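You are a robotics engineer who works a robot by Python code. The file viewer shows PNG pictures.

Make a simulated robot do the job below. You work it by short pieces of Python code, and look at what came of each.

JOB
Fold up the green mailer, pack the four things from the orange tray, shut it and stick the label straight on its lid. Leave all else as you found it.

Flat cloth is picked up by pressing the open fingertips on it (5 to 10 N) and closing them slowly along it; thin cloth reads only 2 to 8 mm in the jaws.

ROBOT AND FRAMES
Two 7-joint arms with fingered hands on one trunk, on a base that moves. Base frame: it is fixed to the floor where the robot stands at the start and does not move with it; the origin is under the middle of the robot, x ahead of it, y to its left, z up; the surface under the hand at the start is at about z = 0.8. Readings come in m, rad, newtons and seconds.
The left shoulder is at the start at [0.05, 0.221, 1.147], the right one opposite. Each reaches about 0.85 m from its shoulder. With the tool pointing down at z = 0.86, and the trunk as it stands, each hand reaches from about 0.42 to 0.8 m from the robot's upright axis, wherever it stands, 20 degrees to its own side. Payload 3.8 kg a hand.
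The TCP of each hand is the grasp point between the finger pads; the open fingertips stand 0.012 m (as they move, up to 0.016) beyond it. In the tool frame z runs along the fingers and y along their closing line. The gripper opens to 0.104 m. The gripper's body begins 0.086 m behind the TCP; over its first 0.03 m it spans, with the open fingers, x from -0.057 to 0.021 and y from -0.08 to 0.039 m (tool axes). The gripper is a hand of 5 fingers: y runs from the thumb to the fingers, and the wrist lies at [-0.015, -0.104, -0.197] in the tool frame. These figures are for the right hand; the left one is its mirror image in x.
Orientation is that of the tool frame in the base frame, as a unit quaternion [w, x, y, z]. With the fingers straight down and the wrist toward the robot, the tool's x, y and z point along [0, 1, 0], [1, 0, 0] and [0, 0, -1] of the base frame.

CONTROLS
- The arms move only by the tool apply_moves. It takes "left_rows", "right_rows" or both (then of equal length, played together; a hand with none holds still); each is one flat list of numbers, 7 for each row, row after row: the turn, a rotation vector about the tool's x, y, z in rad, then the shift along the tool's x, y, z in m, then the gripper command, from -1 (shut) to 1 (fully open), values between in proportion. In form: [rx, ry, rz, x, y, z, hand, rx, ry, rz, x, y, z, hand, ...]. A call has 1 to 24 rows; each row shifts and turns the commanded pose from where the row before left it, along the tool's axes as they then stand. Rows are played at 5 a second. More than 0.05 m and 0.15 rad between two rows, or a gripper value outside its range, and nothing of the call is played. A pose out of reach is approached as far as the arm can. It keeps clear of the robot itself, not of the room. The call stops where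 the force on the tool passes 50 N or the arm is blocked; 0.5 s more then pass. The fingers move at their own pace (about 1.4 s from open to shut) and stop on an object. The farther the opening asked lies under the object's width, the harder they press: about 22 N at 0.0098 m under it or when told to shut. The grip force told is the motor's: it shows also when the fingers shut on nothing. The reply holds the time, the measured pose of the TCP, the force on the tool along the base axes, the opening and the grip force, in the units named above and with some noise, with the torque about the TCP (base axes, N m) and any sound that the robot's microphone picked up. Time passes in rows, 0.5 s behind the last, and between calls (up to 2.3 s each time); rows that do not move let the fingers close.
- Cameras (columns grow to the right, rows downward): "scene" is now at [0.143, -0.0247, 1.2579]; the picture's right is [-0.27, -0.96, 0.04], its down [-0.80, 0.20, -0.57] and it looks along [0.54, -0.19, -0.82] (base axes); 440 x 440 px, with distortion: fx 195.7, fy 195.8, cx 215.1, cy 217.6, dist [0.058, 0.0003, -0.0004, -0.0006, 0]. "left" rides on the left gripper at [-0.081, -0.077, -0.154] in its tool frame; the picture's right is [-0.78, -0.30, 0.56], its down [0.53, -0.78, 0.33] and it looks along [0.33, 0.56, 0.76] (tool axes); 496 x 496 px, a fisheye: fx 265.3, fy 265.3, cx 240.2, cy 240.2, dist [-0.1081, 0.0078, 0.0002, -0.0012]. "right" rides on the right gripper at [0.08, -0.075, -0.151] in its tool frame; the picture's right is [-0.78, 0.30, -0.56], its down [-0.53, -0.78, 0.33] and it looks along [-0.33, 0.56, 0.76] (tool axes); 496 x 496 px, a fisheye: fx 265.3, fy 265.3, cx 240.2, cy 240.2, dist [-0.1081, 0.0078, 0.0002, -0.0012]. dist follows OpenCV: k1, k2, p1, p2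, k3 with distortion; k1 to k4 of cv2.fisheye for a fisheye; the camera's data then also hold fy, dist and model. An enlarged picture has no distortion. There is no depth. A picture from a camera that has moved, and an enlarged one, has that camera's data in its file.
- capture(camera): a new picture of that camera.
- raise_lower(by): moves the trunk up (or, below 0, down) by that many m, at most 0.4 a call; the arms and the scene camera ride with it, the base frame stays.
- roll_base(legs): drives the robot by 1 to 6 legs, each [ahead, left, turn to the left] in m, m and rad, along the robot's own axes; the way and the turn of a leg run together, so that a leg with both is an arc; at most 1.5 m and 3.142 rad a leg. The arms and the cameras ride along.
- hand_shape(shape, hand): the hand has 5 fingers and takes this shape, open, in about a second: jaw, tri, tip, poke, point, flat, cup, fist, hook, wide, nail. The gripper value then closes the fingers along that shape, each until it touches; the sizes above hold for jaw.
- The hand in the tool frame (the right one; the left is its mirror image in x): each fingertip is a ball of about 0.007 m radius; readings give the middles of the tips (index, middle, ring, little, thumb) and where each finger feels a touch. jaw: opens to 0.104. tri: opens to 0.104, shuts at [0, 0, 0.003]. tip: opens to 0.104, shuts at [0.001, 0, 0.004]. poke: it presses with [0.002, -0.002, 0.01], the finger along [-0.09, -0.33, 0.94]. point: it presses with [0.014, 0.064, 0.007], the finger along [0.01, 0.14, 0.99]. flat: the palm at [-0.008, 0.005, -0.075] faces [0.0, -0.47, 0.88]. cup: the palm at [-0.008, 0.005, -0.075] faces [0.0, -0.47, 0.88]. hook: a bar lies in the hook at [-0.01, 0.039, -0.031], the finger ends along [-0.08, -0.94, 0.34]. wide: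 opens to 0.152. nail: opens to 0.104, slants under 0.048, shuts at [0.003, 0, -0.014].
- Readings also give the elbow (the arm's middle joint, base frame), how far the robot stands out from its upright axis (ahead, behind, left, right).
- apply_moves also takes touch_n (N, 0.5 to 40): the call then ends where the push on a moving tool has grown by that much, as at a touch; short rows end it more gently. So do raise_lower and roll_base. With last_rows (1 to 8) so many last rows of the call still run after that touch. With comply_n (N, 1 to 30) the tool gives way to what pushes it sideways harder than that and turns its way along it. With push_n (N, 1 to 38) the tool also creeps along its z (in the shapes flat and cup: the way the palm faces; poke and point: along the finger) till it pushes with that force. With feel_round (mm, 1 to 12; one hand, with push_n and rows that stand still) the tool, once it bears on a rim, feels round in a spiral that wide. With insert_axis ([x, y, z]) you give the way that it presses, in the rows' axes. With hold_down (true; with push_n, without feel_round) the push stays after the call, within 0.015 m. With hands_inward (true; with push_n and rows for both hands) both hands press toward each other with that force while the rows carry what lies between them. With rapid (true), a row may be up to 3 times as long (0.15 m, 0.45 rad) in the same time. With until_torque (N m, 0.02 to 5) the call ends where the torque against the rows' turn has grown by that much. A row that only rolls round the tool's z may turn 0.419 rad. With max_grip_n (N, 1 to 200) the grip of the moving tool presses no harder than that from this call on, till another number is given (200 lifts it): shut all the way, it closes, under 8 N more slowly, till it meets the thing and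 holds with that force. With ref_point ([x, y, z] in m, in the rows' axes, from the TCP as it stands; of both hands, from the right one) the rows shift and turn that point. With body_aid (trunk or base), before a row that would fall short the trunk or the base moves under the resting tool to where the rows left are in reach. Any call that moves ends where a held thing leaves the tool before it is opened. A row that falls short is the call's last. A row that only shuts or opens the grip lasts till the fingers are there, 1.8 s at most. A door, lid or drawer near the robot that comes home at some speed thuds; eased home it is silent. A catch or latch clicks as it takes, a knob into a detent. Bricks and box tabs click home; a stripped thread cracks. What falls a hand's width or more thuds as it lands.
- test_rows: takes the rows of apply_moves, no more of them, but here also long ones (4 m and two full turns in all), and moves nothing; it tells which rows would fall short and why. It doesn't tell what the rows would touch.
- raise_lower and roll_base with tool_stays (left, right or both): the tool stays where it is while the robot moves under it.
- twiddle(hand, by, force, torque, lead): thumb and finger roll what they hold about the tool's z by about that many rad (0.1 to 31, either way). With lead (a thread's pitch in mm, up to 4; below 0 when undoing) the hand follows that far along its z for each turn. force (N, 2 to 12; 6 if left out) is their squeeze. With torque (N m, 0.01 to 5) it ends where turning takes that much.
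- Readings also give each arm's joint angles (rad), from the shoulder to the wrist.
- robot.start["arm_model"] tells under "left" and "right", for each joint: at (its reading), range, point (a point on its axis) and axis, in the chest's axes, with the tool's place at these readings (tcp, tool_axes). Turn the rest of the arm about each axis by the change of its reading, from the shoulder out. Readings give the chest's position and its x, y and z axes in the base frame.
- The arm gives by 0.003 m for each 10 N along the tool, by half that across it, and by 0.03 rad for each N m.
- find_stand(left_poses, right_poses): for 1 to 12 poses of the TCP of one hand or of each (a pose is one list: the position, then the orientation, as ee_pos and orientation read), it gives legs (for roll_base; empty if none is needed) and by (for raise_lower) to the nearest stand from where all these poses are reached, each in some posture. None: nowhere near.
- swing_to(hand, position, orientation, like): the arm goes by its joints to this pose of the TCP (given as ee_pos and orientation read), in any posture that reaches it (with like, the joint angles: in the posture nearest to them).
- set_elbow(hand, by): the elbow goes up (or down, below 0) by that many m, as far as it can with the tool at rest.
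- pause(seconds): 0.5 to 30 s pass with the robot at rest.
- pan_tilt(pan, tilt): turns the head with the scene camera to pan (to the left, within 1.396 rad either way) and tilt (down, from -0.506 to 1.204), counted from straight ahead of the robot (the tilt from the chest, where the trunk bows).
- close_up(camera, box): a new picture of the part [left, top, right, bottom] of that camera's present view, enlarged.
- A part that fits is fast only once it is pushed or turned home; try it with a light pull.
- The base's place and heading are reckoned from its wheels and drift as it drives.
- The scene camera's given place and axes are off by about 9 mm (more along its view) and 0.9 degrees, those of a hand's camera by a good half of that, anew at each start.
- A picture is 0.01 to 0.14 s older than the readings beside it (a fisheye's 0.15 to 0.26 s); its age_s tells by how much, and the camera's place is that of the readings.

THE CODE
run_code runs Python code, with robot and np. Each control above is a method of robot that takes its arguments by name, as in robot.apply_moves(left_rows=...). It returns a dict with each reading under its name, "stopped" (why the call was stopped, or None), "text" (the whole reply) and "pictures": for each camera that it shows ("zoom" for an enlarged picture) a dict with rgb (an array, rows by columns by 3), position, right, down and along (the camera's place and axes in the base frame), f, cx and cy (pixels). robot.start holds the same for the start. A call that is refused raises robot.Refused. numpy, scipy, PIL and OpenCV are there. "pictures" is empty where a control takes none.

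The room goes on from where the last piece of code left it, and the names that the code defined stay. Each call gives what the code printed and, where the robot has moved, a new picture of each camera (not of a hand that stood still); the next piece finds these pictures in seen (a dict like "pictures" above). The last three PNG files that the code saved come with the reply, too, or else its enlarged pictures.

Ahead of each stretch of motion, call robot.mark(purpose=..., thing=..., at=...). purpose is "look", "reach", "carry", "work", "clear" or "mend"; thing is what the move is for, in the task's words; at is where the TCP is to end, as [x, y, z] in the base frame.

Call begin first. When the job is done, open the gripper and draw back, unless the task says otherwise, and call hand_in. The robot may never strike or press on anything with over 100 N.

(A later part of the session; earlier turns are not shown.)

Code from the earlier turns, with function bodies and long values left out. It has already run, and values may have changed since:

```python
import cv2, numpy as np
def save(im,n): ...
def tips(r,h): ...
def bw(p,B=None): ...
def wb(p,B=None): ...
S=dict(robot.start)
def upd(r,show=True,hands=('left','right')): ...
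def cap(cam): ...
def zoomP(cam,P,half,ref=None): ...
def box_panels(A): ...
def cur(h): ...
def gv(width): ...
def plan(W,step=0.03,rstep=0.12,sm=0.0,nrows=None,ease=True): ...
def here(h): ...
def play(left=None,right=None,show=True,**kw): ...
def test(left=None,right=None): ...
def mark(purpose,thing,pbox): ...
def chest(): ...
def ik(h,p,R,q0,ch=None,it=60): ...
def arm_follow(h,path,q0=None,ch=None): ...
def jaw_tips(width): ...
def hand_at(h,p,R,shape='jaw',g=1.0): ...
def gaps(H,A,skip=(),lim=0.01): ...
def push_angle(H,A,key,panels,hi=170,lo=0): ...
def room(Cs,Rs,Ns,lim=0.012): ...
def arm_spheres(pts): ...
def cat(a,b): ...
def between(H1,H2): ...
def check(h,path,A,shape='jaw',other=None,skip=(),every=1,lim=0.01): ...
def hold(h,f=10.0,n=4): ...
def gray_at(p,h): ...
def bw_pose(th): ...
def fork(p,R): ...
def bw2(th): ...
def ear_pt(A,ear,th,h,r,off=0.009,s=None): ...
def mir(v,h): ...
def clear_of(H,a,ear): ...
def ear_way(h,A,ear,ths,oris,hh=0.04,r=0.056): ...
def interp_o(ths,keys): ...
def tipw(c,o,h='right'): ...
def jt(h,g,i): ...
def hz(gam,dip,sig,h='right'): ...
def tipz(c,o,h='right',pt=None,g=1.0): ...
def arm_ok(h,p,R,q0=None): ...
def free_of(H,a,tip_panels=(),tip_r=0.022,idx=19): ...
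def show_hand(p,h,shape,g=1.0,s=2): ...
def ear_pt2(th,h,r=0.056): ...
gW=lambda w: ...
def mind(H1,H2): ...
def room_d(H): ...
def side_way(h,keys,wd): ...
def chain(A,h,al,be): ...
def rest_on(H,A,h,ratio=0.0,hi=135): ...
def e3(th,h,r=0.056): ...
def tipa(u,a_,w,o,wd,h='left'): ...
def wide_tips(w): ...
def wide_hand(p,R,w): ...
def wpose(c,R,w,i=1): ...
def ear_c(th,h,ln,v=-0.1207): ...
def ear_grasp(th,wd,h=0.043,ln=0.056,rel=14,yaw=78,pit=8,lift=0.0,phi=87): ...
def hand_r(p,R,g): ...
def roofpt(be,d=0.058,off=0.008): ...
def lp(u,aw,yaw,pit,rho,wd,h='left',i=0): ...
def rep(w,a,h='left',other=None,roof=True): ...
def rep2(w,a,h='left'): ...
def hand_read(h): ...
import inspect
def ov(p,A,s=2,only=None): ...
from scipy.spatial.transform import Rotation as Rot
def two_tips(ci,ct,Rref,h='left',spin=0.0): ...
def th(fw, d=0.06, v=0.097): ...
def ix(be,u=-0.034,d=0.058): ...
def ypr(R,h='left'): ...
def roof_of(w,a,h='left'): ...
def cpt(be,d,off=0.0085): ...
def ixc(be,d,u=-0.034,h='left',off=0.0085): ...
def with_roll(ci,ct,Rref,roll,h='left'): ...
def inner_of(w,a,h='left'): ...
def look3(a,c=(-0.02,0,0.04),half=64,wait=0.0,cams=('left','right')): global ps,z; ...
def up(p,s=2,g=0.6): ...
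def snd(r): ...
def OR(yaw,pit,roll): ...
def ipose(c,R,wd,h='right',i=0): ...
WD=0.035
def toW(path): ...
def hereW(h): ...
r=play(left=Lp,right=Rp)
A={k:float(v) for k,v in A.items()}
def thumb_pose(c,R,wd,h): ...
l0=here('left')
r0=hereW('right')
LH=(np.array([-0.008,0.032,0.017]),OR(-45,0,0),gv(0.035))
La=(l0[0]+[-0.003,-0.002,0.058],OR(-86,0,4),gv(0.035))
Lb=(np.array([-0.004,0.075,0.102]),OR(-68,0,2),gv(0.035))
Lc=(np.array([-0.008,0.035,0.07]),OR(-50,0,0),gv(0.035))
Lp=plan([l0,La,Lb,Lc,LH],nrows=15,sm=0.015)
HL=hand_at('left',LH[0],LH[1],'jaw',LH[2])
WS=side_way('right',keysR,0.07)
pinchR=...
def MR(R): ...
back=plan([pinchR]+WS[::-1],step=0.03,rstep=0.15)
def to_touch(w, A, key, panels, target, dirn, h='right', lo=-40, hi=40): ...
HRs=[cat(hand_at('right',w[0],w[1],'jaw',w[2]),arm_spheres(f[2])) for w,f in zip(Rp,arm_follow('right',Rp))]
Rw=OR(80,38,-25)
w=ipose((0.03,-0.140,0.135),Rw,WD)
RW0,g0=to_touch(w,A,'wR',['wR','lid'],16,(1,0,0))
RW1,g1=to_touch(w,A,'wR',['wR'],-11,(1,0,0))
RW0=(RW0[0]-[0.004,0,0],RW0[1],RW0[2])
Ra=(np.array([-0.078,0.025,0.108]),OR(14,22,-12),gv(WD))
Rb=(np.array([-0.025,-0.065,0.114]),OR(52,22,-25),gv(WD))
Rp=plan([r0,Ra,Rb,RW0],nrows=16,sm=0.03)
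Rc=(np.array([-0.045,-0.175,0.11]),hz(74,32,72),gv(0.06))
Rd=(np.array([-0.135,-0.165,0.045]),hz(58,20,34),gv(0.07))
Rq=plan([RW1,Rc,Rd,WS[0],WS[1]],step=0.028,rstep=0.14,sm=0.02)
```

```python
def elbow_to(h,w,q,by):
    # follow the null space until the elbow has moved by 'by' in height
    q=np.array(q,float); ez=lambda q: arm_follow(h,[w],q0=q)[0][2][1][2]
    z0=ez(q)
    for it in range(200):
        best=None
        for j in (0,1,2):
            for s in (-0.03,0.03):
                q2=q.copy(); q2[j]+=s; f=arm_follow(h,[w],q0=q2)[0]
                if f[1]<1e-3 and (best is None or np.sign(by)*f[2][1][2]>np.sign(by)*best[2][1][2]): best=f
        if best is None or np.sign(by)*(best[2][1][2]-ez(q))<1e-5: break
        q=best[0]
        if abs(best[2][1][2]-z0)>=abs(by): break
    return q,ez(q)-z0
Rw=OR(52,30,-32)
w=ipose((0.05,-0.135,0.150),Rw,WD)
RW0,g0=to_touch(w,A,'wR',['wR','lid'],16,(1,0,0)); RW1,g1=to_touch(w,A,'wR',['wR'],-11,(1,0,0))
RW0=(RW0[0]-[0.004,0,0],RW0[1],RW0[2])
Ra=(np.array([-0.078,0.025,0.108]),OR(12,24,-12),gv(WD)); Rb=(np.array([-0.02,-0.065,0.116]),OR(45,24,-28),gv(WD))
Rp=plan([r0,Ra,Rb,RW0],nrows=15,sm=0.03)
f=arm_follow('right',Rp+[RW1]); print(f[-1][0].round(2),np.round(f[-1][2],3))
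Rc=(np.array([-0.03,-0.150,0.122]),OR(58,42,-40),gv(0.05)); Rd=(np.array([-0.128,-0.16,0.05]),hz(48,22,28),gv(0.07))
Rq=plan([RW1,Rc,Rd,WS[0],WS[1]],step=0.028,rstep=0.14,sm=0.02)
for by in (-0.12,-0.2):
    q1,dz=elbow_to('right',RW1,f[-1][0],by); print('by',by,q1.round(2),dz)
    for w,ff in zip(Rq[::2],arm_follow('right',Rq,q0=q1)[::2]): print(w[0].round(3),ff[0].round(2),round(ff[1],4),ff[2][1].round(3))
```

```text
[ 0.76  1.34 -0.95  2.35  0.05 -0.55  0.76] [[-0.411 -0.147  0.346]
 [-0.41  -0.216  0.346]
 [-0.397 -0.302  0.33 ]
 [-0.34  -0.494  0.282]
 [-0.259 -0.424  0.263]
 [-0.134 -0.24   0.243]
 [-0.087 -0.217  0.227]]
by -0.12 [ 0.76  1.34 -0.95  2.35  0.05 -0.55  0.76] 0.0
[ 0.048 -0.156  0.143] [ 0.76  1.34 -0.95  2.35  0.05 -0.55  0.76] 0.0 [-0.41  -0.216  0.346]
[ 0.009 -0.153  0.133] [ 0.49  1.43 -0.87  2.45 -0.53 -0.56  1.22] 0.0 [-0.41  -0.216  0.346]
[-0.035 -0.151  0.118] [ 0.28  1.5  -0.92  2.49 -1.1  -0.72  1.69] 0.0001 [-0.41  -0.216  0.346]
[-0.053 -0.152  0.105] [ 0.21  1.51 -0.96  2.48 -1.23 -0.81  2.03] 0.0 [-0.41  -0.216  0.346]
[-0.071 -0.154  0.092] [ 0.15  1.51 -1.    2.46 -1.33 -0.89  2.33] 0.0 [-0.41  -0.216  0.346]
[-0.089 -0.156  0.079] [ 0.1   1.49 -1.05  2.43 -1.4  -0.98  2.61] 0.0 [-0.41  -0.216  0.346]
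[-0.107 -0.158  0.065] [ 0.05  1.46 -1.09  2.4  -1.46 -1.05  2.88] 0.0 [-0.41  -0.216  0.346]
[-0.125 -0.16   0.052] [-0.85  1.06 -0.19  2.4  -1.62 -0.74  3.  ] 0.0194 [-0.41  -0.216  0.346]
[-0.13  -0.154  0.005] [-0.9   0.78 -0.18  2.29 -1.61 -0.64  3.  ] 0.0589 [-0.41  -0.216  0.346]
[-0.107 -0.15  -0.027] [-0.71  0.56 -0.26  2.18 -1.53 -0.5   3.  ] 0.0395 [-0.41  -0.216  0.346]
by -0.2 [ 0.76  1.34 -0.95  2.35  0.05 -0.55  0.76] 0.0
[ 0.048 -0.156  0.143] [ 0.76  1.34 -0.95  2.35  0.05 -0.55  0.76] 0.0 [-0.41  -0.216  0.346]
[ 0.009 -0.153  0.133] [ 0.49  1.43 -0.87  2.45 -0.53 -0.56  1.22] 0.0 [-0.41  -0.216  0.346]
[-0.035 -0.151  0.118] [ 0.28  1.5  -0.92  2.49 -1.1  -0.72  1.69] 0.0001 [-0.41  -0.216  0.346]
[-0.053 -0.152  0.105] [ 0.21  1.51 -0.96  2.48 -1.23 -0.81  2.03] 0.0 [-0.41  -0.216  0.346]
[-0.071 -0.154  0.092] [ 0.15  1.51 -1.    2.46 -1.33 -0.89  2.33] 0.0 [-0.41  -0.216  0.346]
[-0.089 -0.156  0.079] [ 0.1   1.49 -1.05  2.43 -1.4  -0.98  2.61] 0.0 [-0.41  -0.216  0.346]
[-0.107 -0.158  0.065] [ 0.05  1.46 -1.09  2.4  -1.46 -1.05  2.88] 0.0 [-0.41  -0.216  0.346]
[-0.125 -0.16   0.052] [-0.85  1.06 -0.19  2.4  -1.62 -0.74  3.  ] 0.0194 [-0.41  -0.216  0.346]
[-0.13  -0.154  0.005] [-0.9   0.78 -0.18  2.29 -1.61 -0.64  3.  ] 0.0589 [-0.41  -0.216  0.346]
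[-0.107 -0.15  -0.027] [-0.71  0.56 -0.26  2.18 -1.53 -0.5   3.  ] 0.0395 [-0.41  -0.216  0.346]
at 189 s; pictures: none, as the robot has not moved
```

```python
def elbow_to(h,w,q,by):
    q=np.array(q,float); ez=lambda f: f[2][3][2]
    f0=arm_follow(h,[w],q0=q)[0]; fc=f0
    for it in range(200):
        best=None
        for j in (0,1,2):
            for s in (-0.04,0.04):
                q2=fc[0].copy(); q2[j]+=s; f=arm_follow(h,[w],q0=q2)[0]
                if f[1]<1e-3 and (best is None or np.sign(by)*ez(f)>np.sign(by)*ez(best)): best=f
        if best is None or np.sign(by)*(ez(best)-ez(fc))<1e-5: break
        fc=best
        if abs(ez(fc)-ez(f0))>=abs(by): break
    return fc[0],ez(fc)-ez(f0)
for by in (-0.10,-0.17):
    q1,dz=elbow_to('right',RW1,f[-1][0],by); print('by',by,q1.round(2),dz)
    for w,ff in zip(Rq[::2],arm_follow('right',Rq,q0=q1)[::2]): print(w[0].round(3),ff[0].round(2),round(ff[1],4),ff[2][3].round(3))
```

```text
by -0.1 [ 0.16  0.99 -0.27  2.35  0.39 -0.64  0.11] -0.10185706910251008
[ 0.048 -0.156  0.143] [ 0.16  0.99 -0.27  2.35  0.39 -0.64  0.11] 0.0002 [-0.375 -0.456  0.181]
[ 0.009 -0.153  0.133] [-0.19  0.92 -0.1   2.45  0.15 -0.45  0.17] 0.0001 [-0.437 -0.447  0.167]
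[-0.035 -0.151  0.118] [-0.51  0.72  0.01  2.49 -0.02 -0.19  0.16] 0.0 [-0.517 -0.411  0.154]
[-0.053 -0.152  0.105] [-0.61  0.62  0.04  2.48  0.06 -0.09  0.25] 0.0 [-0.549 -0.389  0.153]
[-0.071 -0.154  0.092] [-0.7   0.54  0.06  2.46  0.16  0.    0.35] 0.0 [-0.574 -0.371  0.159]
[-0.089 -0.156  0.079] [-0.78  0.49  0.06  2.43  0.27  0.09  0.46] 0.0 [-0.594 -0.359  0.167]
[-0.107 -0.158  0.065] [-0.84  0.47  0.05  2.4   0.37  0.18  0.57] 0.0 [-0.608 -0.353  0.178]
[-0.125 -0.16   0.052] [-0.9   0.47  0.02  2.36  0.48  0.26  0.7 ] 0.0 [-0.618 -0.351  0.189]
[-0.13  -0.154  0.005] [-0.84  0.34 -0.09  2.21  0.53  0.33  0.74] 0.0 [-0.623 -0.314  0.169]
[-0.107 -0.15  -0.027] [-0.72  0.23 -0.13  2.09  0.58  0.31  0.75] 0.0 [-0.607 -0.282  0.139]
by -0.17 [ 0.07  0.65 -0.1   2.35  0.54 -0.78 -0.33] -0.17219808268732661
[ 0.048 -0.156  0.143] [ 0.07  0.65 -0.1   2.35  0.54 -0.78 -0.33] 0.0001 [-0.395 -0.39   0.11 ]
[ 0.009 -0.153  0.133] [-0.21  0.63 -0.02  2.45  0.49 -0.54 -0.37] 0.0 [-0.462 -0.388  0.114]
[-0.035 -0.151  0.118] [-0.51  0.59  0.03  2.49  0.49 -0.21 -0.41] 0.0 [-0.53  -0.382  0.136]
[-0.053 -0.152  0.105] [-0.61  0.55  0.05  2.48  0.6  -0.11 -0.31] 0.0 [-0.555 -0.374  0.145]
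[-0.071 -0.154  0.092] [-0.7   0.55  0.06  2.46  0.72  0.   -0.21] 0.0 [-0.574 -0.372  0.159]
[-0.089 -0.156  0.079] [-0.78  0.57  0.04  2.43  0.84  0.13 -0.08] 0.0 [-0.585 -0.377  0.175]
[-0.107 -0.158  0.065] [-0.85  0.62  0.01  2.4   0.93  0.26  0.07] 0.0 [-0.59  -0.388  0.191]
[-0.125 -0.16   0.052] [-0.9   0.68 -0.04  2.36  1.01  0.39  0.26] 0.0 [-0.589 -0.401  0.205]
[-0.13  -0.154  0.005] [-0.8   0.58 -0.2   2.21  1.04  0.49  0.34] 0.0 [-0.591 -0.375  0.178]
[-0.107 -0.15  -0.027] [-0.67  0.47 -0.26  2.09  1.09  0.47  0.36] 0.0 [-0.581 -0.344  0.145]
at 189 s; pictures: none, as the robot has not moved
```

```python
keysR=[(-0.100,0.056,-17,36,9,6),(-0.061,0.056,-15,36,9,6),(-0.061,0.060,10,38,10,12),(-0.059,0.074,30,48,14,32),(-0.05,0.096,50,64,21,58),(-0.038,0.113,70,76,27,78),(-0.026,0.117,90,79,32,86),(-0.018,0.116,108,81,37,90)]
WS=side_way('right',keysR,0.07)
Rd=(np.array([-0.128,-0.155,0.05]),hz(44,20,26),gv(0.07))
Rq=plan([RW1,Rc,Rd,WS[0],WS[1]],step=0.028,rstep=0.14,sm=0.02)
Rl=plan(WS[1:],step=0.012,rstep=0.1,ease=False)
q1,dz=elbow_to('right',RW1,f[-1][0],-0.13)
pinchR=(np.array([-0.004,-0.1155,0.032]),MR(OR(-88,0,6)),-1.0)
Rcu=plan([WS[-1],pinchR],step=0.02,rstep=0.15)
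fol=arm_follow('right',Rq+Rl+Rcu,q0=q1)
for i,(w,ff) in enumerate(zip(Rq+Rl+Rcu,fol)):
    H=cat(hand_at('right',w[0],w[1],'jaw',w[2]),arm_spheres(ff[2])); a=dict(A,wR=-6)
    if i>=len(Rq) and i<len(Rq)+len(Rl):
        pa=push_angle(H,dict(a),'oR',['oR','sR','iR'],hi=120,lo=0); a['oR']=min(90,pa[0]); ex=(float(pa[0]),str(pa[2]))
    else: ex=''
    if i>=len(Rq)-5 and (i%2==0 or i<len(Rq)): print(i,w[0].round(3),ex,gaps(H,a,skip=('oR','sR','iR') if i>=len(Rq) else (),lim=0.01),room(*H),between(H,HL),ff[0].round(2),round(ff[1],3))
```

```text
16 [-0.128 -0.15   0.024]  [] [] index-index 183 [-0.85  0.35 -0.14  2.25  0.73  0.39  0.53] 0.0
17 [-0.128 -0.145  0.001]  [] [] index-index 186 [-0.8   0.3  -0.2   2.16  0.76  0.46  0.57] 0.0
18 [-0.128 -0.141 -0.022]  [] [] thumb-index 185 [-0.76  0.25 -0.24  2.07  0.79  0.52  0.63] 0.0
19 [-0.103 -0.14  -0.025]  ['oR:index 2.4', 'sR:index 6.1', 'iR:index 9.9'] [] thumb-index 165 [-0.68  0.2  -0.23  2.03  0.82  0.46  0.61] 0.0
20 [-0.089 -0.14  -0.024]  ['oR:index -1.3', 'sR:index -0.7', 'iR:index 1.3'] ['bench:index 9.1'] thumb-index 156 [-0.65  0.18 -0.22  2.02  0.83  0.43  0.6 ] 0.0
22 [-0.09  -0.144 -0.013] (11.0, 'index') [] ['bench:index 9.2', 'white:ring 7.9'] thumb-index 158 [-0.66  0.22 -0.21  2.05  0.81  0.42  0.59] 0.0
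24 [-0.09  -0.152  0.   ] (25.0, 'index') [] ['bench:middle 8.5', 'white:little -4.0'] thumb-index 167 [-0.65  0.36 -0.19  2.07  0.76  0.46  0.62] 0.0
26 [-0.09  -0.161  0.007] (33.0, 'index') [] ['bench:ring 5.1', 'white:little -9.6'] index-index 172 [-0.63  0.53 -0.19  2.05  0.69  0.52  0.67] 0.0
28 [-0.088 -0.168  0.014] (41.0, 'index') [] ['bench:little 9.6', 'white:little 2.8'] index-index 171 [-0.6   0.69 -0.19  2.02  0.62  0.59  0.72] 0.0
30 [-0.082 -0.175  0.023] (48.0, 'index') [] [] index-index 169 [-0.54  0.85 -0.2   1.98  0.54  0.66  0.78] 0.0
32 [-0.077 -0.181  0.032] (54.0, 'index') [] [] index-index 168 [-0.46  0.99 -0.23  1.93  0.45  0.74  0.84] 0.0
34 [-0.07  -0.185  0.041] (59.0, 'index') [] [] index-index 166 [-0.35  1.1  -0.28  1.88  0.35  0.81  0.9 ] 0.0
36 [-0.06  -0.181  0.054] (68.0, 'index') [] [] index-index 157 [-0.17  1.15 -0.38  1.81  0.21  0.88  0.99] 0.0
38 [-0.049 -0.177  0.067] (75.0, 'index') [] [] index-index 150 [ 0.03  1.16 -0.47  1.75  0.04  0.96  1.08] 0.0
40 [-0.038 -0.162  0.075] (85.0, 'index') [] [] index-index 132 [ 0.19  1.13 -0.54  1.73 -0.1   0.98  1.15] 0.0
42 [-0.028 -0.142  0.083] (96.0, 'index') [] [] index-palm 110 [ 0.32  1.1  -0.61  1.72 -0.23  0.97  1.22] 0.0
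44 [-0.02 -0.12  0.08] (109.0, 'index') [] [] index-palm 85 [ 0.43  1.05 -0.68  1.71 -0.34  0.95  1.28] 0.0
46 [-0.016 -0.109  0.079]  ['efR:thumb 5.5'] [] index-palm 73 [ 0.49  1.03 -0.71  1.7  -0.4   0.94  1.31] 0.0
48 [-0.014 -0.111  0.069]  ['efR:thumb 7.4'] [] middle-index 70 [ 0.62  1.09 -0.81  1.76 -0.59  0.86  1.47] 0.0
50 [-0.01  -0.112  0.055]  ['efR:thumb 5.6'] [] middle-index 63 [ 0.82  1.11 -0.98  1.83 -0.92  0.81  1.77] 0.0
52 [-0.007 -0.114  0.042]  ['efR:thumb 0.0', 'ebR:thumb 7.5'] [] middle-index 57 [ 1.02  1.07 -1.13  1.87 -1.28  0.87  2.09] 0.0
54 [-0.004 -0.116  0.032]  ['efR:thumb -3.8', 'ebR:thumb 4.8'] [] middle-index 54 [ 1.13  1.01 -1.22  1.88 -1.51  0.98  2.29] 0.0
at 189 s; pictures: none, as the robot has not moved
```

```python
keysR=[(-0.100,0.056,-19,36,9,6),(-0.061,0.056,-18,36,9,6),(-0.061,0.058,10,36,10,8),(-0.061,0.064,34,39,12,14),(-0.059,0.080,54,50,17,38),(-0.047,0.104,71,69,24,68),(-0.030,0.117,90,79,32,86),(-0.018,0.116,108,81,37,90)]
WS=side_way('right',keysR,0.07)
Rq=plan([RW1,Rc,Rd,WS[0],WS[1]],step=0.028,rstep=0.14,sm=0.02)
Rl=plan(WS[1:],step=0.012,rstep=0.1,ease=False)
fol=arm_follow('right',Rq+Rl,q0=q1)
for i,(w,ff) in enumerate(zip(Rq+Rl,fol)):
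    H=cat(hand_at('right',w[0],w[1],'jaw',w[2]),arm_spheres(ff[2])); a=dict(A,wR=-6)
    if i>=len(Rq):
        pa=push_angle(H,dict(a),'oR',['oR','sR','iR'],hi=120,lo=0); a['oR']=min(90,pa[0]); ex=(float(pa[0]),str(pa[2]))
    else: ex=''
    print(i,w[0].round(3),ex,gaps(H,a,skip=('oR','sR','iR') if i>=len(Rq) else (),lim=0.01),room(*H),ff[0].round(2),round(ff[1],3))
```

```text
0 [ 0.048 -0.156  0.143]  ['wR:ring -3.4'] [] [ 0.11  0.86 -0.19  2.35  0.47 -0.69 -0.07] 0.0
1 [ 0.035 -0.155  0.14 ]  [] [] [ 0.    0.85 -0.15  2.39  0.41 -0.62 -0.06] 0.0
2 [ 0.009 -0.153  0.133]  [] [] [-0.2   0.8  -0.07  2.45  0.3  -0.48 -0.06] 0.0
3 [-0.017 -0.151  0.126]  [] [] [-0.39  0.74 -0.01  2.48  0.21 -0.31 -0.09] 0.0
4 [-0.035 -0.15   0.118]  [] [] [-0.51  0.66  0.02  2.49  0.19 -0.19 -0.09] 0.0
5 [-0.044 -0.151  0.112]  [] [] [-0.56  0.61  0.03  2.49  0.23 -0.14 -0.04] 0.0
6 [-0.052 -0.151  0.106]  [] [] [-0.61  0.57  0.03  2.48  0.27 -0.09  0.  ] 0.0
7 [-0.061 -0.152  0.099]  [] [] [-0.65  0.53  0.04  2.47  0.31 -0.04  0.05] 0.0
8 [-0.069 -0.152  0.093]  [] [] [-0.69  0.49  0.04  2.46  0.36  0.01  0.09] 0.0
9 [-0.078 -0.152  0.087]  [] [] [-0.73  0.47  0.03  2.45  0.41  0.06  0.14] 0.0
10 [-0.087 -0.153  0.08 ]  [] [] [-0.77  0.45  0.02  2.43  0.46  0.1   0.2 ] 0.0
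11 [-0.095 -0.153  0.074]  [] [] [-0.8   0.43  0.01  2.42  0.51  0.15  0.25] 0.0
12 [-0.104 -0.154  0.068]  [] [] [-0.83  0.42 -0.    2.4   0.56  0.19  0.31] 0.0
13 [-0.112 -0.154  0.062]  [] [] [-0.86  0.42 -0.02  2.39  0.61  0.24  0.37] 0.0
14 [-0.121 -0.155  0.055]  [] [] [-0.88  0.42 -0.04  2.37  0.67  0.28  0.44] 0.0
15 [-0.128 -0.154  0.046]  [] [] [-0.89  0.41 -0.07  2.34  0.71  0.33  0.5 ] 0.0
16 [-0.128 -0.149  0.023]  [] [] [-0.85  0.35 -0.14  2.25  0.73  0.39  0.53] 0.0
17 [-0.128 -0.145 -0.   ]  [] [] [-0.8   0.3  -0.2   2.15  0.76  0.46  0.58] 0.0
18 [-0.128 -0.14  -0.024]  [] [] [-0.75  0.25 -0.25  2.06  0.79  0.52  0.63] 0.0
19 [-0.103 -0.139 -0.027]  ['oR:index 4.7', 'sR:index 8.2'] [] [-0.68  0.2  -0.23  2.02  0.82  0.47  0.61] 0.0
20 [-0.089 -0.139 -0.027]  ['oR:index 1.2', 'sR:index 2.0', 'iR:index 3.6'] ['bench:index 9.1'] [-0.64  0.18 -0.22  2.01  0.83  0.43  0.6 ] 0.0
21 [-0.089 -0.139 -0.027] (0.0, 'None') [] ['bench:index 9.1'] [-0.64  0.18 -0.22  2.01  0.83  0.43  0.6 ] 0.0
22 [-0.089 -0.141 -0.015] (9.0, 'index') [] ['bench:index 9.2', 'white:ring 11.1'] [-0.66  0.17 -0.21  2.06  0.83  0.4   0.57] 0.0
23 [-0.089 -0.143 -0.004] (18.0, 'index') [] ['bench:middle 10.7', 'white:ring 8.9'] [-0.69  0.16 -0.19  2.1   0.83  0.37  0.54] 0.0
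24 [-0.09  -0.144  0.008] (30.0, 'index') [] ['bench:middle 11.2', 'white:ring 8.2'] [-0.7   0.19 -0.18  2.14  0.82  0.35  0.53] 0.0
25 [-0.091 -0.143  0.02 ] (42.0, 'index') [] ['white:little 7.4'] [-0.71  0.22 -0.16  2.18  0.8   0.33  0.51] 0.0
26 [-0.091 -0.145  0.024] (47.0, 'index') [] ['white:little 5.9'] [-0.7   0.32 -0.16  2.17  0.77  0.36  0.54] 0.0
27 [-0.09  -0.147  0.027] (51.0, 'index') [] ['white:little 9.8'] [-0.68  0.42 -0.16  2.16  0.74  0.4   0.56] 0.0
28 [-0.09  -0.149  0.03 ] (55.0, 'index') [] [] [-0.67  0.51 -0.16  2.15  0.7   0.43  0.58] 0.0
29 [-0.09  -0.151  0.033] (58.0, 'index') [] [] [-0.65  0.59 -0.15  2.14  0.67  0.46  0.6 ] 0.0
30 [-0.089 -0.154  0.036] (62.0, 'index') [] [] [-0.64  0.67 -0.15  2.13  0.64  0.49  0.62] 0.0
31 [-0.086 -0.155  0.039] (65.0, 'index') [] [] [-0.61  0.76 -0.16  2.11  0.6   0.53  0.66] 0.0
32 [-0.083 -0.157  0.043] (68.0, 'index') [] [] [-0.56  0.85 -0.17  2.08  0.56  0.58  0.7 ] 0.0
33 [-0.079 -0.158  0.046] (70.0, 'index') [] [] [-0.51  0.93 -0.2   2.04  0.52  0.62  0.74] 0.0
34 [-0.076 -0.16   0.05 ] (72.0, 'index') [] [] [-0.46  1.   -0.22  2.01  0.48  0.67  0.77] 0.0
35 [-0.072 -0.161  0.053] (74.0, 'index') [] [] [-0.39  1.07 -0.26  1.98  0.43  0.71  0.81] 0.0
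36 [-0.069 -0.163  0.057] (76.0, 'index') [] [] [-0.32  1.12 -0.3   1.94  0.37  0.75  0.85] 0.0
37 [-0.065 -0.164  0.06 ] (78.0, 'index') [] [] [-0.24  1.16 -0.35  1.91  0.3   0.79  0.9 ] 0.0
38 [-0.06  -0.162  0.065] (81.0, 'index') [] [] [-0.13  1.18 -0.41  1.87  0.21  0.82  0.95] 0.0
39 [-0.053 -0.157  0.069] (85.0, 'index') [] [] [-0.01  1.18 -0.47  1.84  0.11  0.85  1.01] 0.0
40 [-0.046 -0.152  0.074] (90.0, 'index') [] [] [ 0.11  1.17 -0.53  1.8   0.01  0.88  1.08] 0.0
41 [-0.039 -0.147  0.078] (93.0, 'index') [] [] [ 0.22  1.15 -0.59  1.77 -0.1   0.92  1.14] 0.0
42 [-0.032 -0.141  0.083] (97.0, 'index') [] [] [ 0.33  1.12 -0.64  1.73 -0.2   0.96  1.19] 0.0
43 [-0.027 -0.131  0.081] (103.0, 'index') [] [] [ 0.39  1.09 -0.67  1.72 -0.26  0.95  1.23] 0.0
44 [-0.021 -0.12   0.08 ] (109.0, 'index') [] [] [ 0.45  1.07 -0.71  1.71 -0.32  0.94  1.26] 0.0
45 [-0.016 -0.109  0.079] (115.0, 'index') ['efR:thumb 5.5'] [] [ 0.51  1.04 -0.74  1.7  -0.38  0.94  1.3 ] 0.0
at 189 s; pictures: none, as the robot has not moved
```

```python
l0=here('left'); r0=hereW('right')
Lp=plan([l0,La,Lb,Lc,LH],nrows=15,sm=0.015); Rp=plan([r0,Ra,Rb,RW0],nrows=15,sm=0.03)
mark('reach','green mailer',RW0[0])
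r=play(left=Lp,right=toW(Rp)); snd(r)
r=hold('left',16,4)
print(np.array([wb(t) for t in tips(S,'left')]).round(4)); print(np.array([wb(t) for t in tips(S,'right')]).round(4))
look3(A,c=(0.02,-0.04,0.08),half=72)
```

```text
Traceback (most recent call last):
  File "code181", line 1, in <module>
    l0=here('left'); r0=hereW('right')
TypeError: 'list' object is not callable
at 189 s; pictures: none, as the robot has not moved
```

```python
import glob,re
names={}
for fn in sorted(glob.glob('lib*.py')):
    src=open(fn).read()
    for m in re.finditer(r'^def (\w+)\(',src,re.M): names[m.group(1)]=fn
bad=[(n,fn) for n,fn in names.items() if not callable(globals().get(n))]
print(bad)
for n,fn in bad:
    src=open(fn).read(); m=re.search(r'^def '+n+r'\(.*?(?=^\S)',src+'\n#',re.M|re.S); print(m.group(0))
print(sorted(names))
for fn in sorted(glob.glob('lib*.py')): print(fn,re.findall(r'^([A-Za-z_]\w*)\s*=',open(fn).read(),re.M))
```

```text
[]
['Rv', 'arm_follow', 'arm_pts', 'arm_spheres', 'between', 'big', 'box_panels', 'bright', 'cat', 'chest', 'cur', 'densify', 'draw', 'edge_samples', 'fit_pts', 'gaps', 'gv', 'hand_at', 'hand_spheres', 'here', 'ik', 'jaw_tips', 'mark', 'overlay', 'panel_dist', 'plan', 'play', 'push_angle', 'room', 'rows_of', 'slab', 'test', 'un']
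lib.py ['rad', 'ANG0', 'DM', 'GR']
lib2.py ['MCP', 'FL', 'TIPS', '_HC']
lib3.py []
at 189 s; pictures: none, as the robot has not moved
```

```python
# all globals used by my functions that are called but no longer callable
Rway=Rq
def Rq(q): return Rot.from_quat([q[1],q[2],q[3],q[0]]).as_matrix()
assert np.allclose(cur('right')[1],r0[1],atol=1e-6) and np.allclose(cur('left')[1],l0[1],atol=1e-6)
l0=here('left'); r0=hereW('right')
Lp=plan([l0,La,Lb,Lc,LH],nrows=15,sm=0.015); Rp=plan([r0,Ra,Rb,RW0],nrows=15,sm=0.03)
mark('reach','green mailer',RW0[0])
r=play(left=Lp,right=toW(Rp)); snd(r)
r=hold('left',16,4)
print(np.array([wb(t) for t in tips(S,'left')]).round(4)); print(np.array([wb(t) for t in tips(S,'right')]).round(4))
look3(A,c=(0.02,-0.04,0.08),half=72)
```

```text
t 193.0 stopped: None
  left box [-0.0072  0.0319  0.0171] F [ 0.6687 -0.0535 -0.2   ] w 0.0357 gf 0.0 q [0.642, 0.541, -0.792, 2.002, 0.674, -1.264, 0.145]
  right box [ 0.0185 -0.1549  0.1435] F [-0.0749  0.1854 -0.3   ] w 0.0357 gf 0.1 q [0.691, 1.415, -0.932, 2.452, -0.044, -0.59, 0.864]
  | left joints allow a turn about the tool's z of: [3.316, -1.571]
  | right joints allow a turn about the tool's z of: [2.618, -0.175]
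  err left [ 0.8437 -0.1445  0.1   ] mm 0.4 deg
  err right [-1.9455  1.1894  0.3059] mm 0.3 deg
SOUND []
t 194.3 stopped: None
  left box [-0.005   0.0319  0.015 ] F [ 0.4226  1.357  18.4   ] w 0.0342 gf 0.1 q [0.639, 0.538, -0.792, 1.99, 0.677, -1.255, 0.141]
  right box [ 0.0172 -0.1548  0.1436] F [0.4244 0.8185 0.1   ] w 0.0357 gf 0.0 q [0.691, 1.414, -0.932, 2.45, -0.045, -0.59, 0.864]
  | left_mean force: [0.44, 0.88, 13.7]
  | left_touch: [[-0.0098, 0.0252, 0.012], -, -, -, [-0.0041, -0.0291, 0.0122]]
  | right_mean force: [-0.09, -0.15, -0.15]
  | left joints allow a turn about the tool's z of: [3.316, -1.571]
[[ 0.008   0.0114  0.0116]
 [ 0.0202  0.0224  0.0106]
 [ 0.0325  0.0334  0.015 ]
 [ 0.0432  0.0422  0.028 ]
 [-0.0227  0.0494  0.0114]]
[[ 0.0303 -0.1333  0.1503]
 [ 0.0382 -0.1471  0.1576]
 [ 0.0451 -0.1577  0.1688]
 [ 0.0443 -0.1685  0.1866]
 [ 0.0056 -0.1707  0.1283]]
at 194 s; pictures: scene, right, left, a.png, b.png, c.png
```

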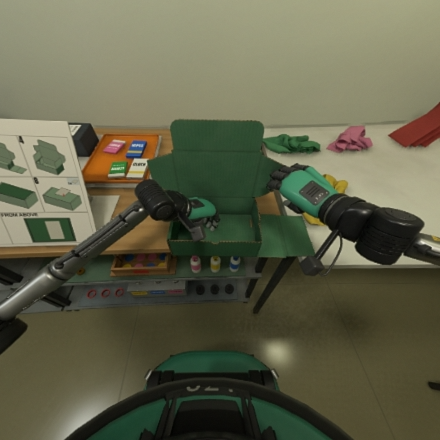

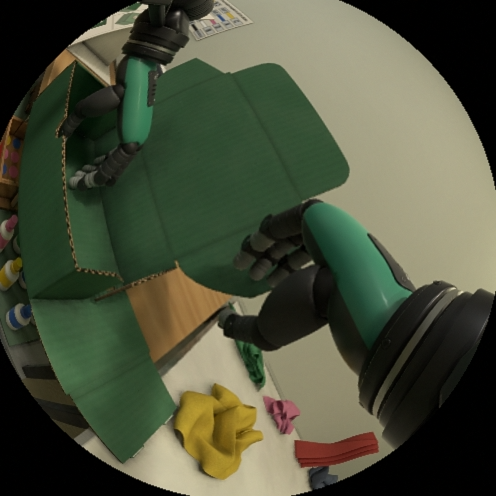

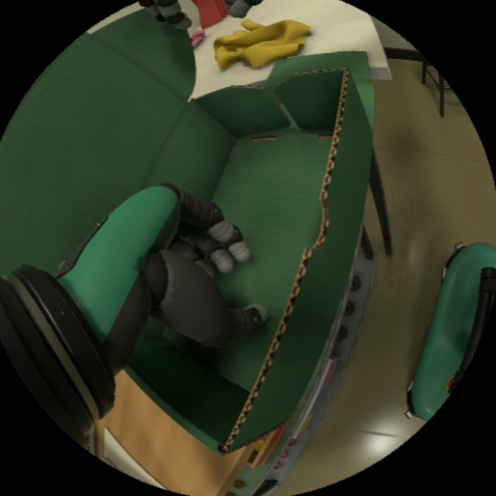

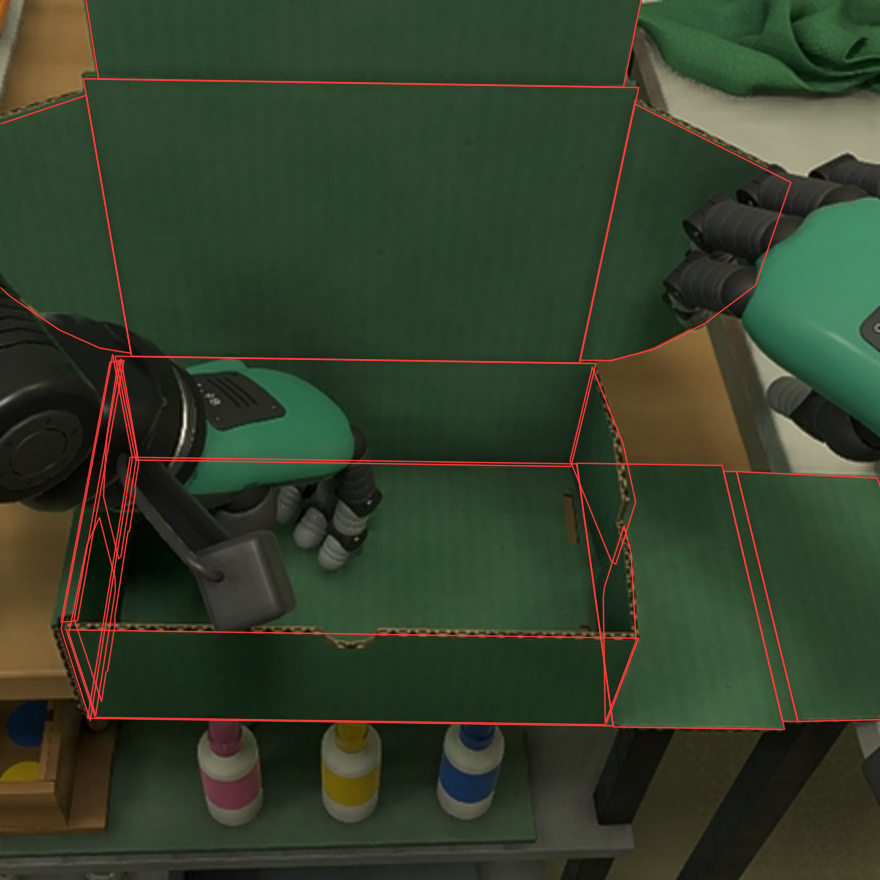

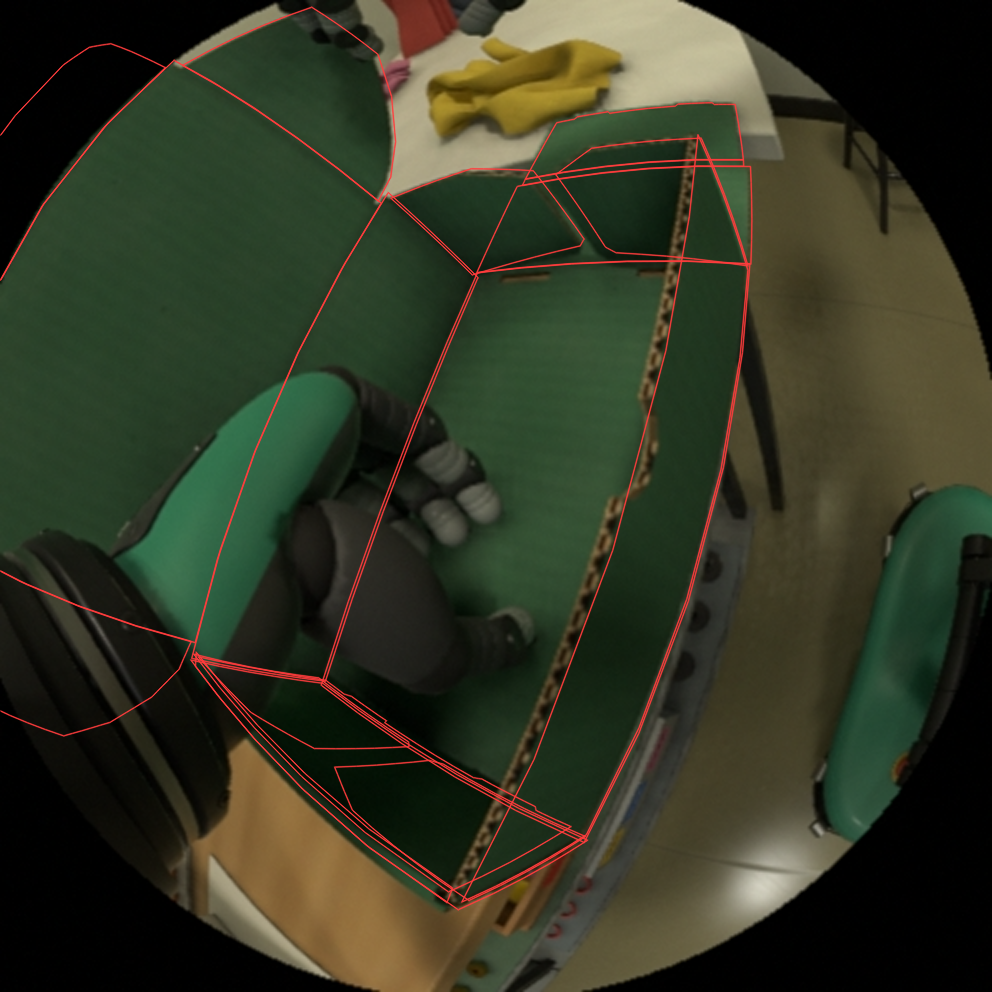

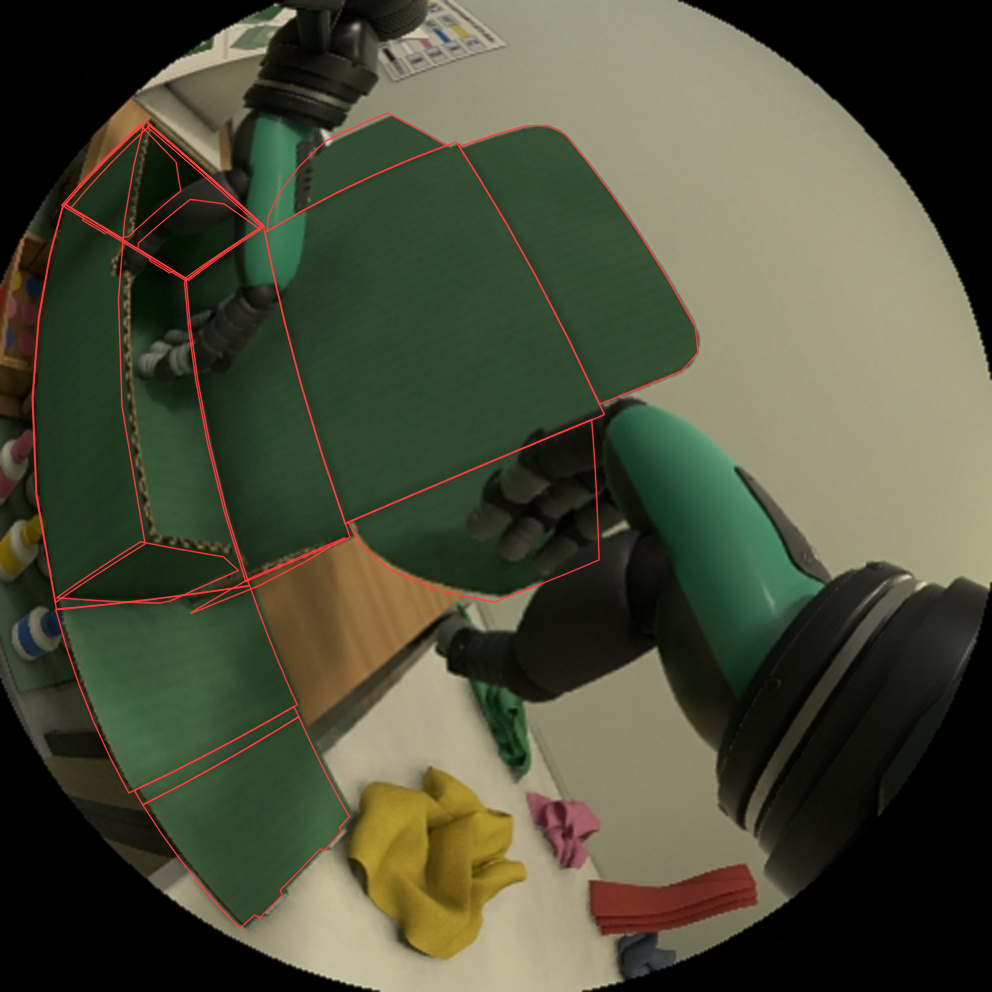

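```python
mark('reach','green mailer',cur('right')[0])
r=robot.set_elbow(hand='right',by=-0.13); upd(r)
RW1b=(RW1[0]+[0.005,0.001,0],RW1[1],RW1[2])
pp=plan([hereW('right'),RW1b],step=0.008)
mark('work','green mailer',RW1b[0])
r=play(right=toW(pp),touch_n=5); snd(r)
print(np.array([wb(t) for t in tips(S,'right')]).round(4))
look3(dict(A,wR=-12),c=(0.02,-0.04,0.08),half=72)
```

```text
t 196.1 stopped: None
  left box [-0.005   0.0316  0.0146] F [-0.3031  1.8188 14.9   ] w 0.0364 gf 0.1 q [0.641, 0.538, -0.792, 1.991, 0.677, -1.258, 0.141]
  right box [ 0.0186 -0.1561  0.1437] F [0.3691 0.6883 0.2   ] w 0.0357 gf 0.1 q [-0.009, 0.942, -0.143, 2.452, 0.374, -0.674, 0.059]
  | left_touch: [[-0.0103, 0.0255, 0.0116], -, -, -, [-0.0043, -0.0293, 0.0111]]
t 198.8 stopped: None
  left box [-0.0047  0.0317  0.0147] F [ 1.3124  1.8242 15.5   ] w 0.0358 gf 0.1 q [0.644, 0.536, -0.792, 1.988, 0.679, -1.26, 0.14]
  right box [ 0.0531 -0.1547  0.1435] F [-0.0749  0.1854  0.3   ] w 0.0357 gf 0.1 q [0.168, 0.922, -0.257, 2.328, 0.426, -0.656, 0.014]
  | left_touch: [[-0.0099, 0.0251, 0.0114], -, -, -, [-0.0038, -0.0286, 0.0125]]
  | right_touch: [-, -, [-0.0312, 0.0244, 0.0081], -, -]
  | right joints allow a turn about the tool's z of: [1.047, -4.538]
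  err right [0.2373 0.471  0.3059] mm 0.5 deg
SOUND []
[[ 0.0659 -0.1331  0.1503]
 [ 0.0738 -0.1468  0.1577]
 [ 0.0806 -0.1574  0.169 ]
 [ 0.0798 -0.1681  0.1869]
 [ 0.0417 -0.1707  0.1281]]
at 199 s; pictures: scene, right, a.png, b.png, c.png
```

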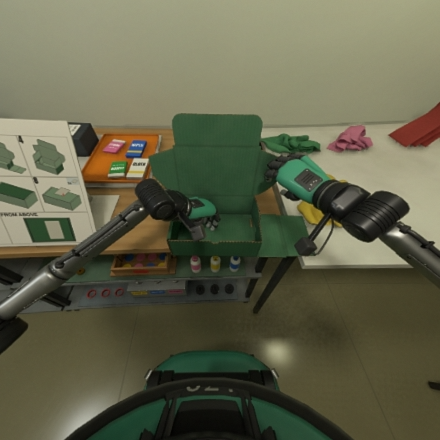

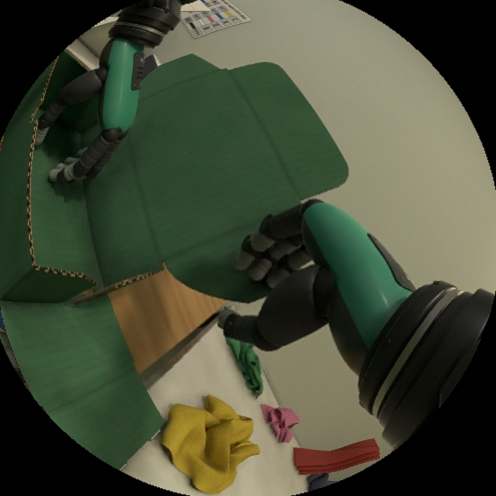

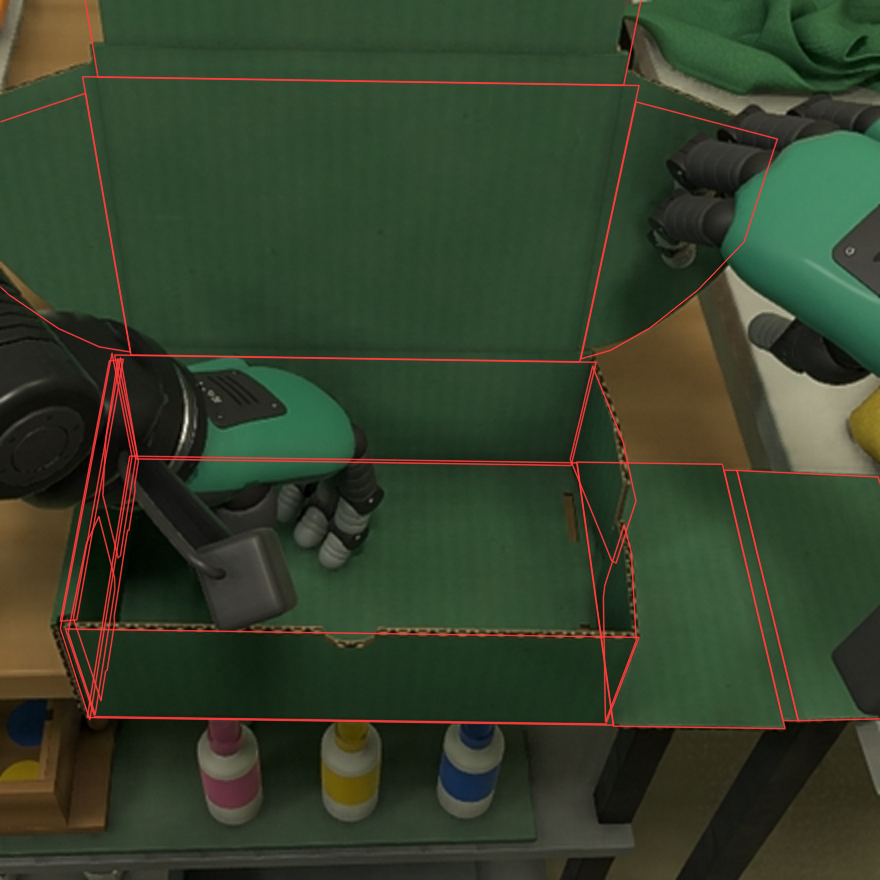

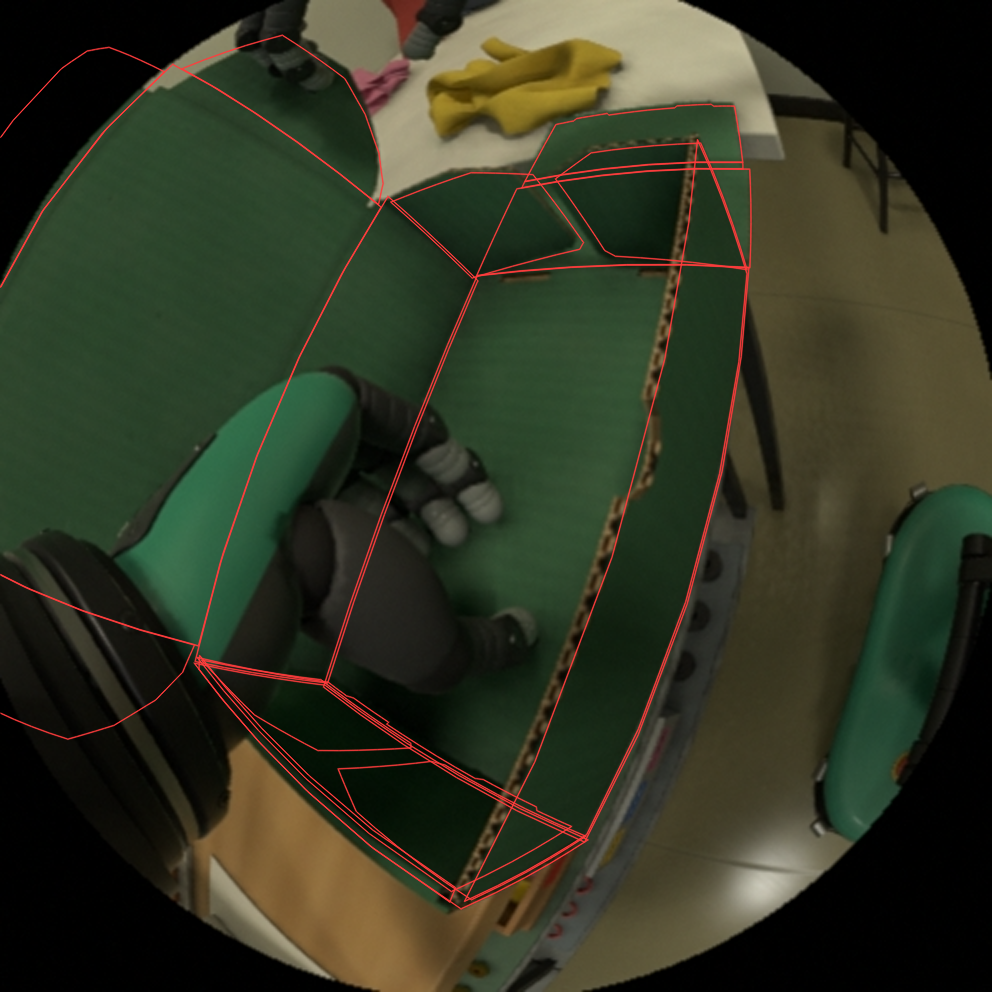

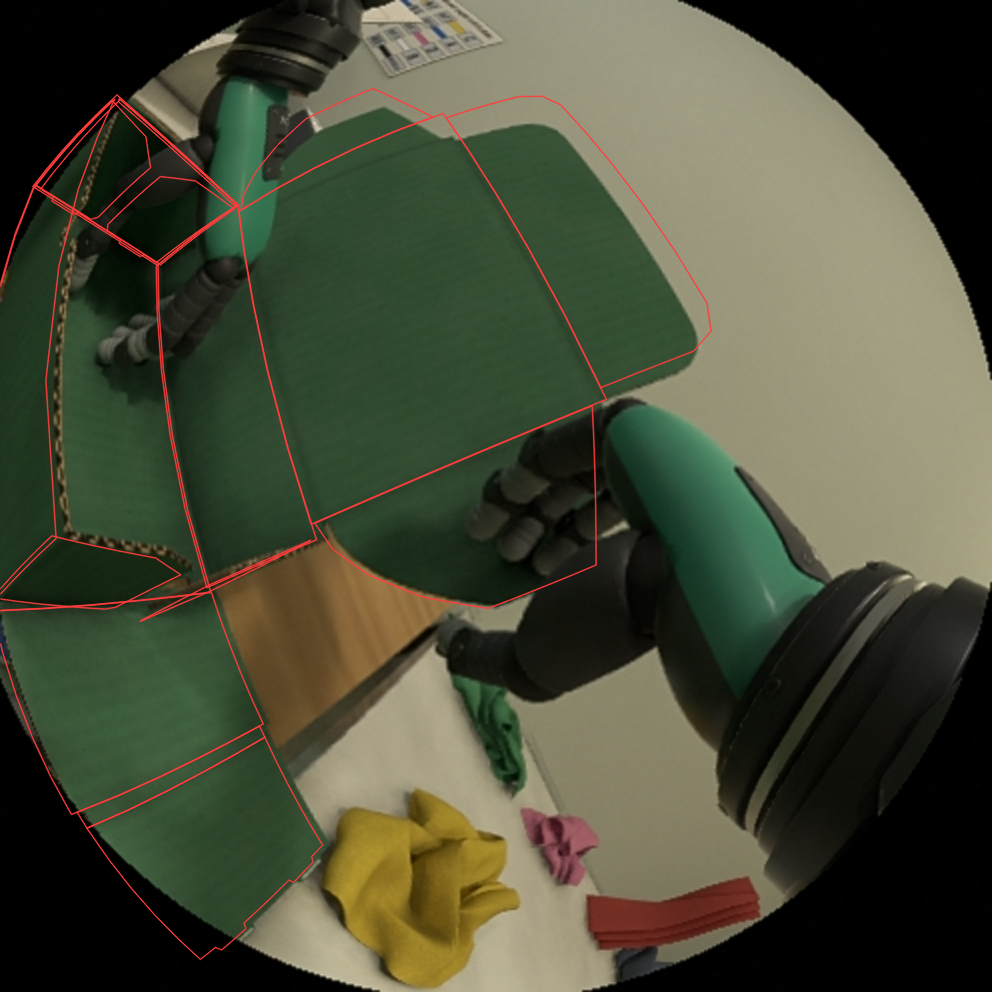

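```python
h0=hereW('right'); RW2=(h0[0]+[0.009,0.002,0],h0[1],h0[2])
way=plan([RW2,Rc,Rd,WS[0]],step=0.028,rstep=0.14,sm=0.02)
pp=[h0,((h0[0]+RW2[0])/2,h0[1],h0[2])]+[RW2]+way
print(len(pp)); test(right=toW(pp))
check('right',way,dict(A,wR=0,lid=-8),every=3)
```

```text
23
TEST 22 rows: every row is in reach
right fingertips at the last pose, as now bent (base frame): [[0.234, -0.259, 0.781], [0.231, -0.26, 0.764], [0.225, -0.265, 0.748], [0.211, -0.272, 0.736], [0.219, -0.212, 0.771]]
0 [ 0.062 -0.153  0.144] ['wR:ring -8.5'] []  [ 0.21  0.91 -0.29  2.3   0.43 -0.66  0.  ] 
3 [-0.004 -0.151  0.128] [] []  [-0.3   0.81 -0.06  2.46  0.15 -0.36  0.05] 
6 [-0.048 -0.151  0.108] [] []  [-0.58  0.6   0.03  2.48  0.13 -0.11  0.11] 
9 [-0.074 -0.152  0.089] [] []  [-0.71  0.47  0.03  2.45  0.27  0.03  0.25] 
12 [-0.1   -0.154  0.07 ] [] []  [-0.81  0.4   0.01  2.41  0.42  0.16  0.4 ] 
15 [-0.126 -0.155  0.051] [] []  [-0.89  0.37 -0.03  2.36  0.57  0.28  0.59] 
18 [-0.128 -0.141 -0.016] [] []  [-0.78  0.2  -0.2   2.09  0.67  0.46  0.7 ]
at 199 s; pictures: scene
```

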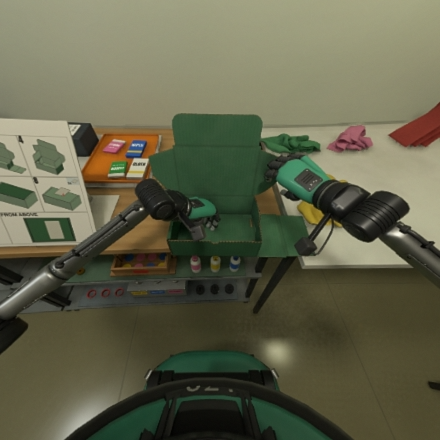

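```python
mark('work','green mailer',RW2[0])
r=play(right=toW(pp[:3]+[pp[3]]+pp[4:7])); snd(r)
ps={c:cap(c) for c in ('scene','left','right')}
zs2=zoomP('scene',bw([0.07,-0.12,0.16]),40,ps['scene'])
a=dict(A,wR=3,lid=-6)
save(ov(zs2,a),'a.png'); save(ov(ps['left'],a),'b.png')
```

```text
t 200.4 stopped: None
  left box [-0.0052  0.0317  0.0148] F [-0.8399  1.2785 15.8   ] w 0.0354 gf 0.0 q [0.641, 0.538, -0.792, 1.99, 0.681, -1.257, 0.138]
  right box [-0.0027 -0.1511  0.1283] F [ 0.1498 -0.3709  0.4   ] w 0.0454 gf 0.0 q [-0.288, 0.805, -0.058, 2.461, 0.162, -0.377, 0.031]
  | left_touch: [[-0.0086, 0.0256, 0.0123], -, -, -, [-0.0034, -0.0299, 0.0119]]
  | right joints allow a turn about the tool's z of: [0.698, -0.524]
  err right [ 1.236  -0.3434  0.2196] mm 0.3 deg
SOUND []
at 200 s; pictures: scene, right, a.png, b.png
```

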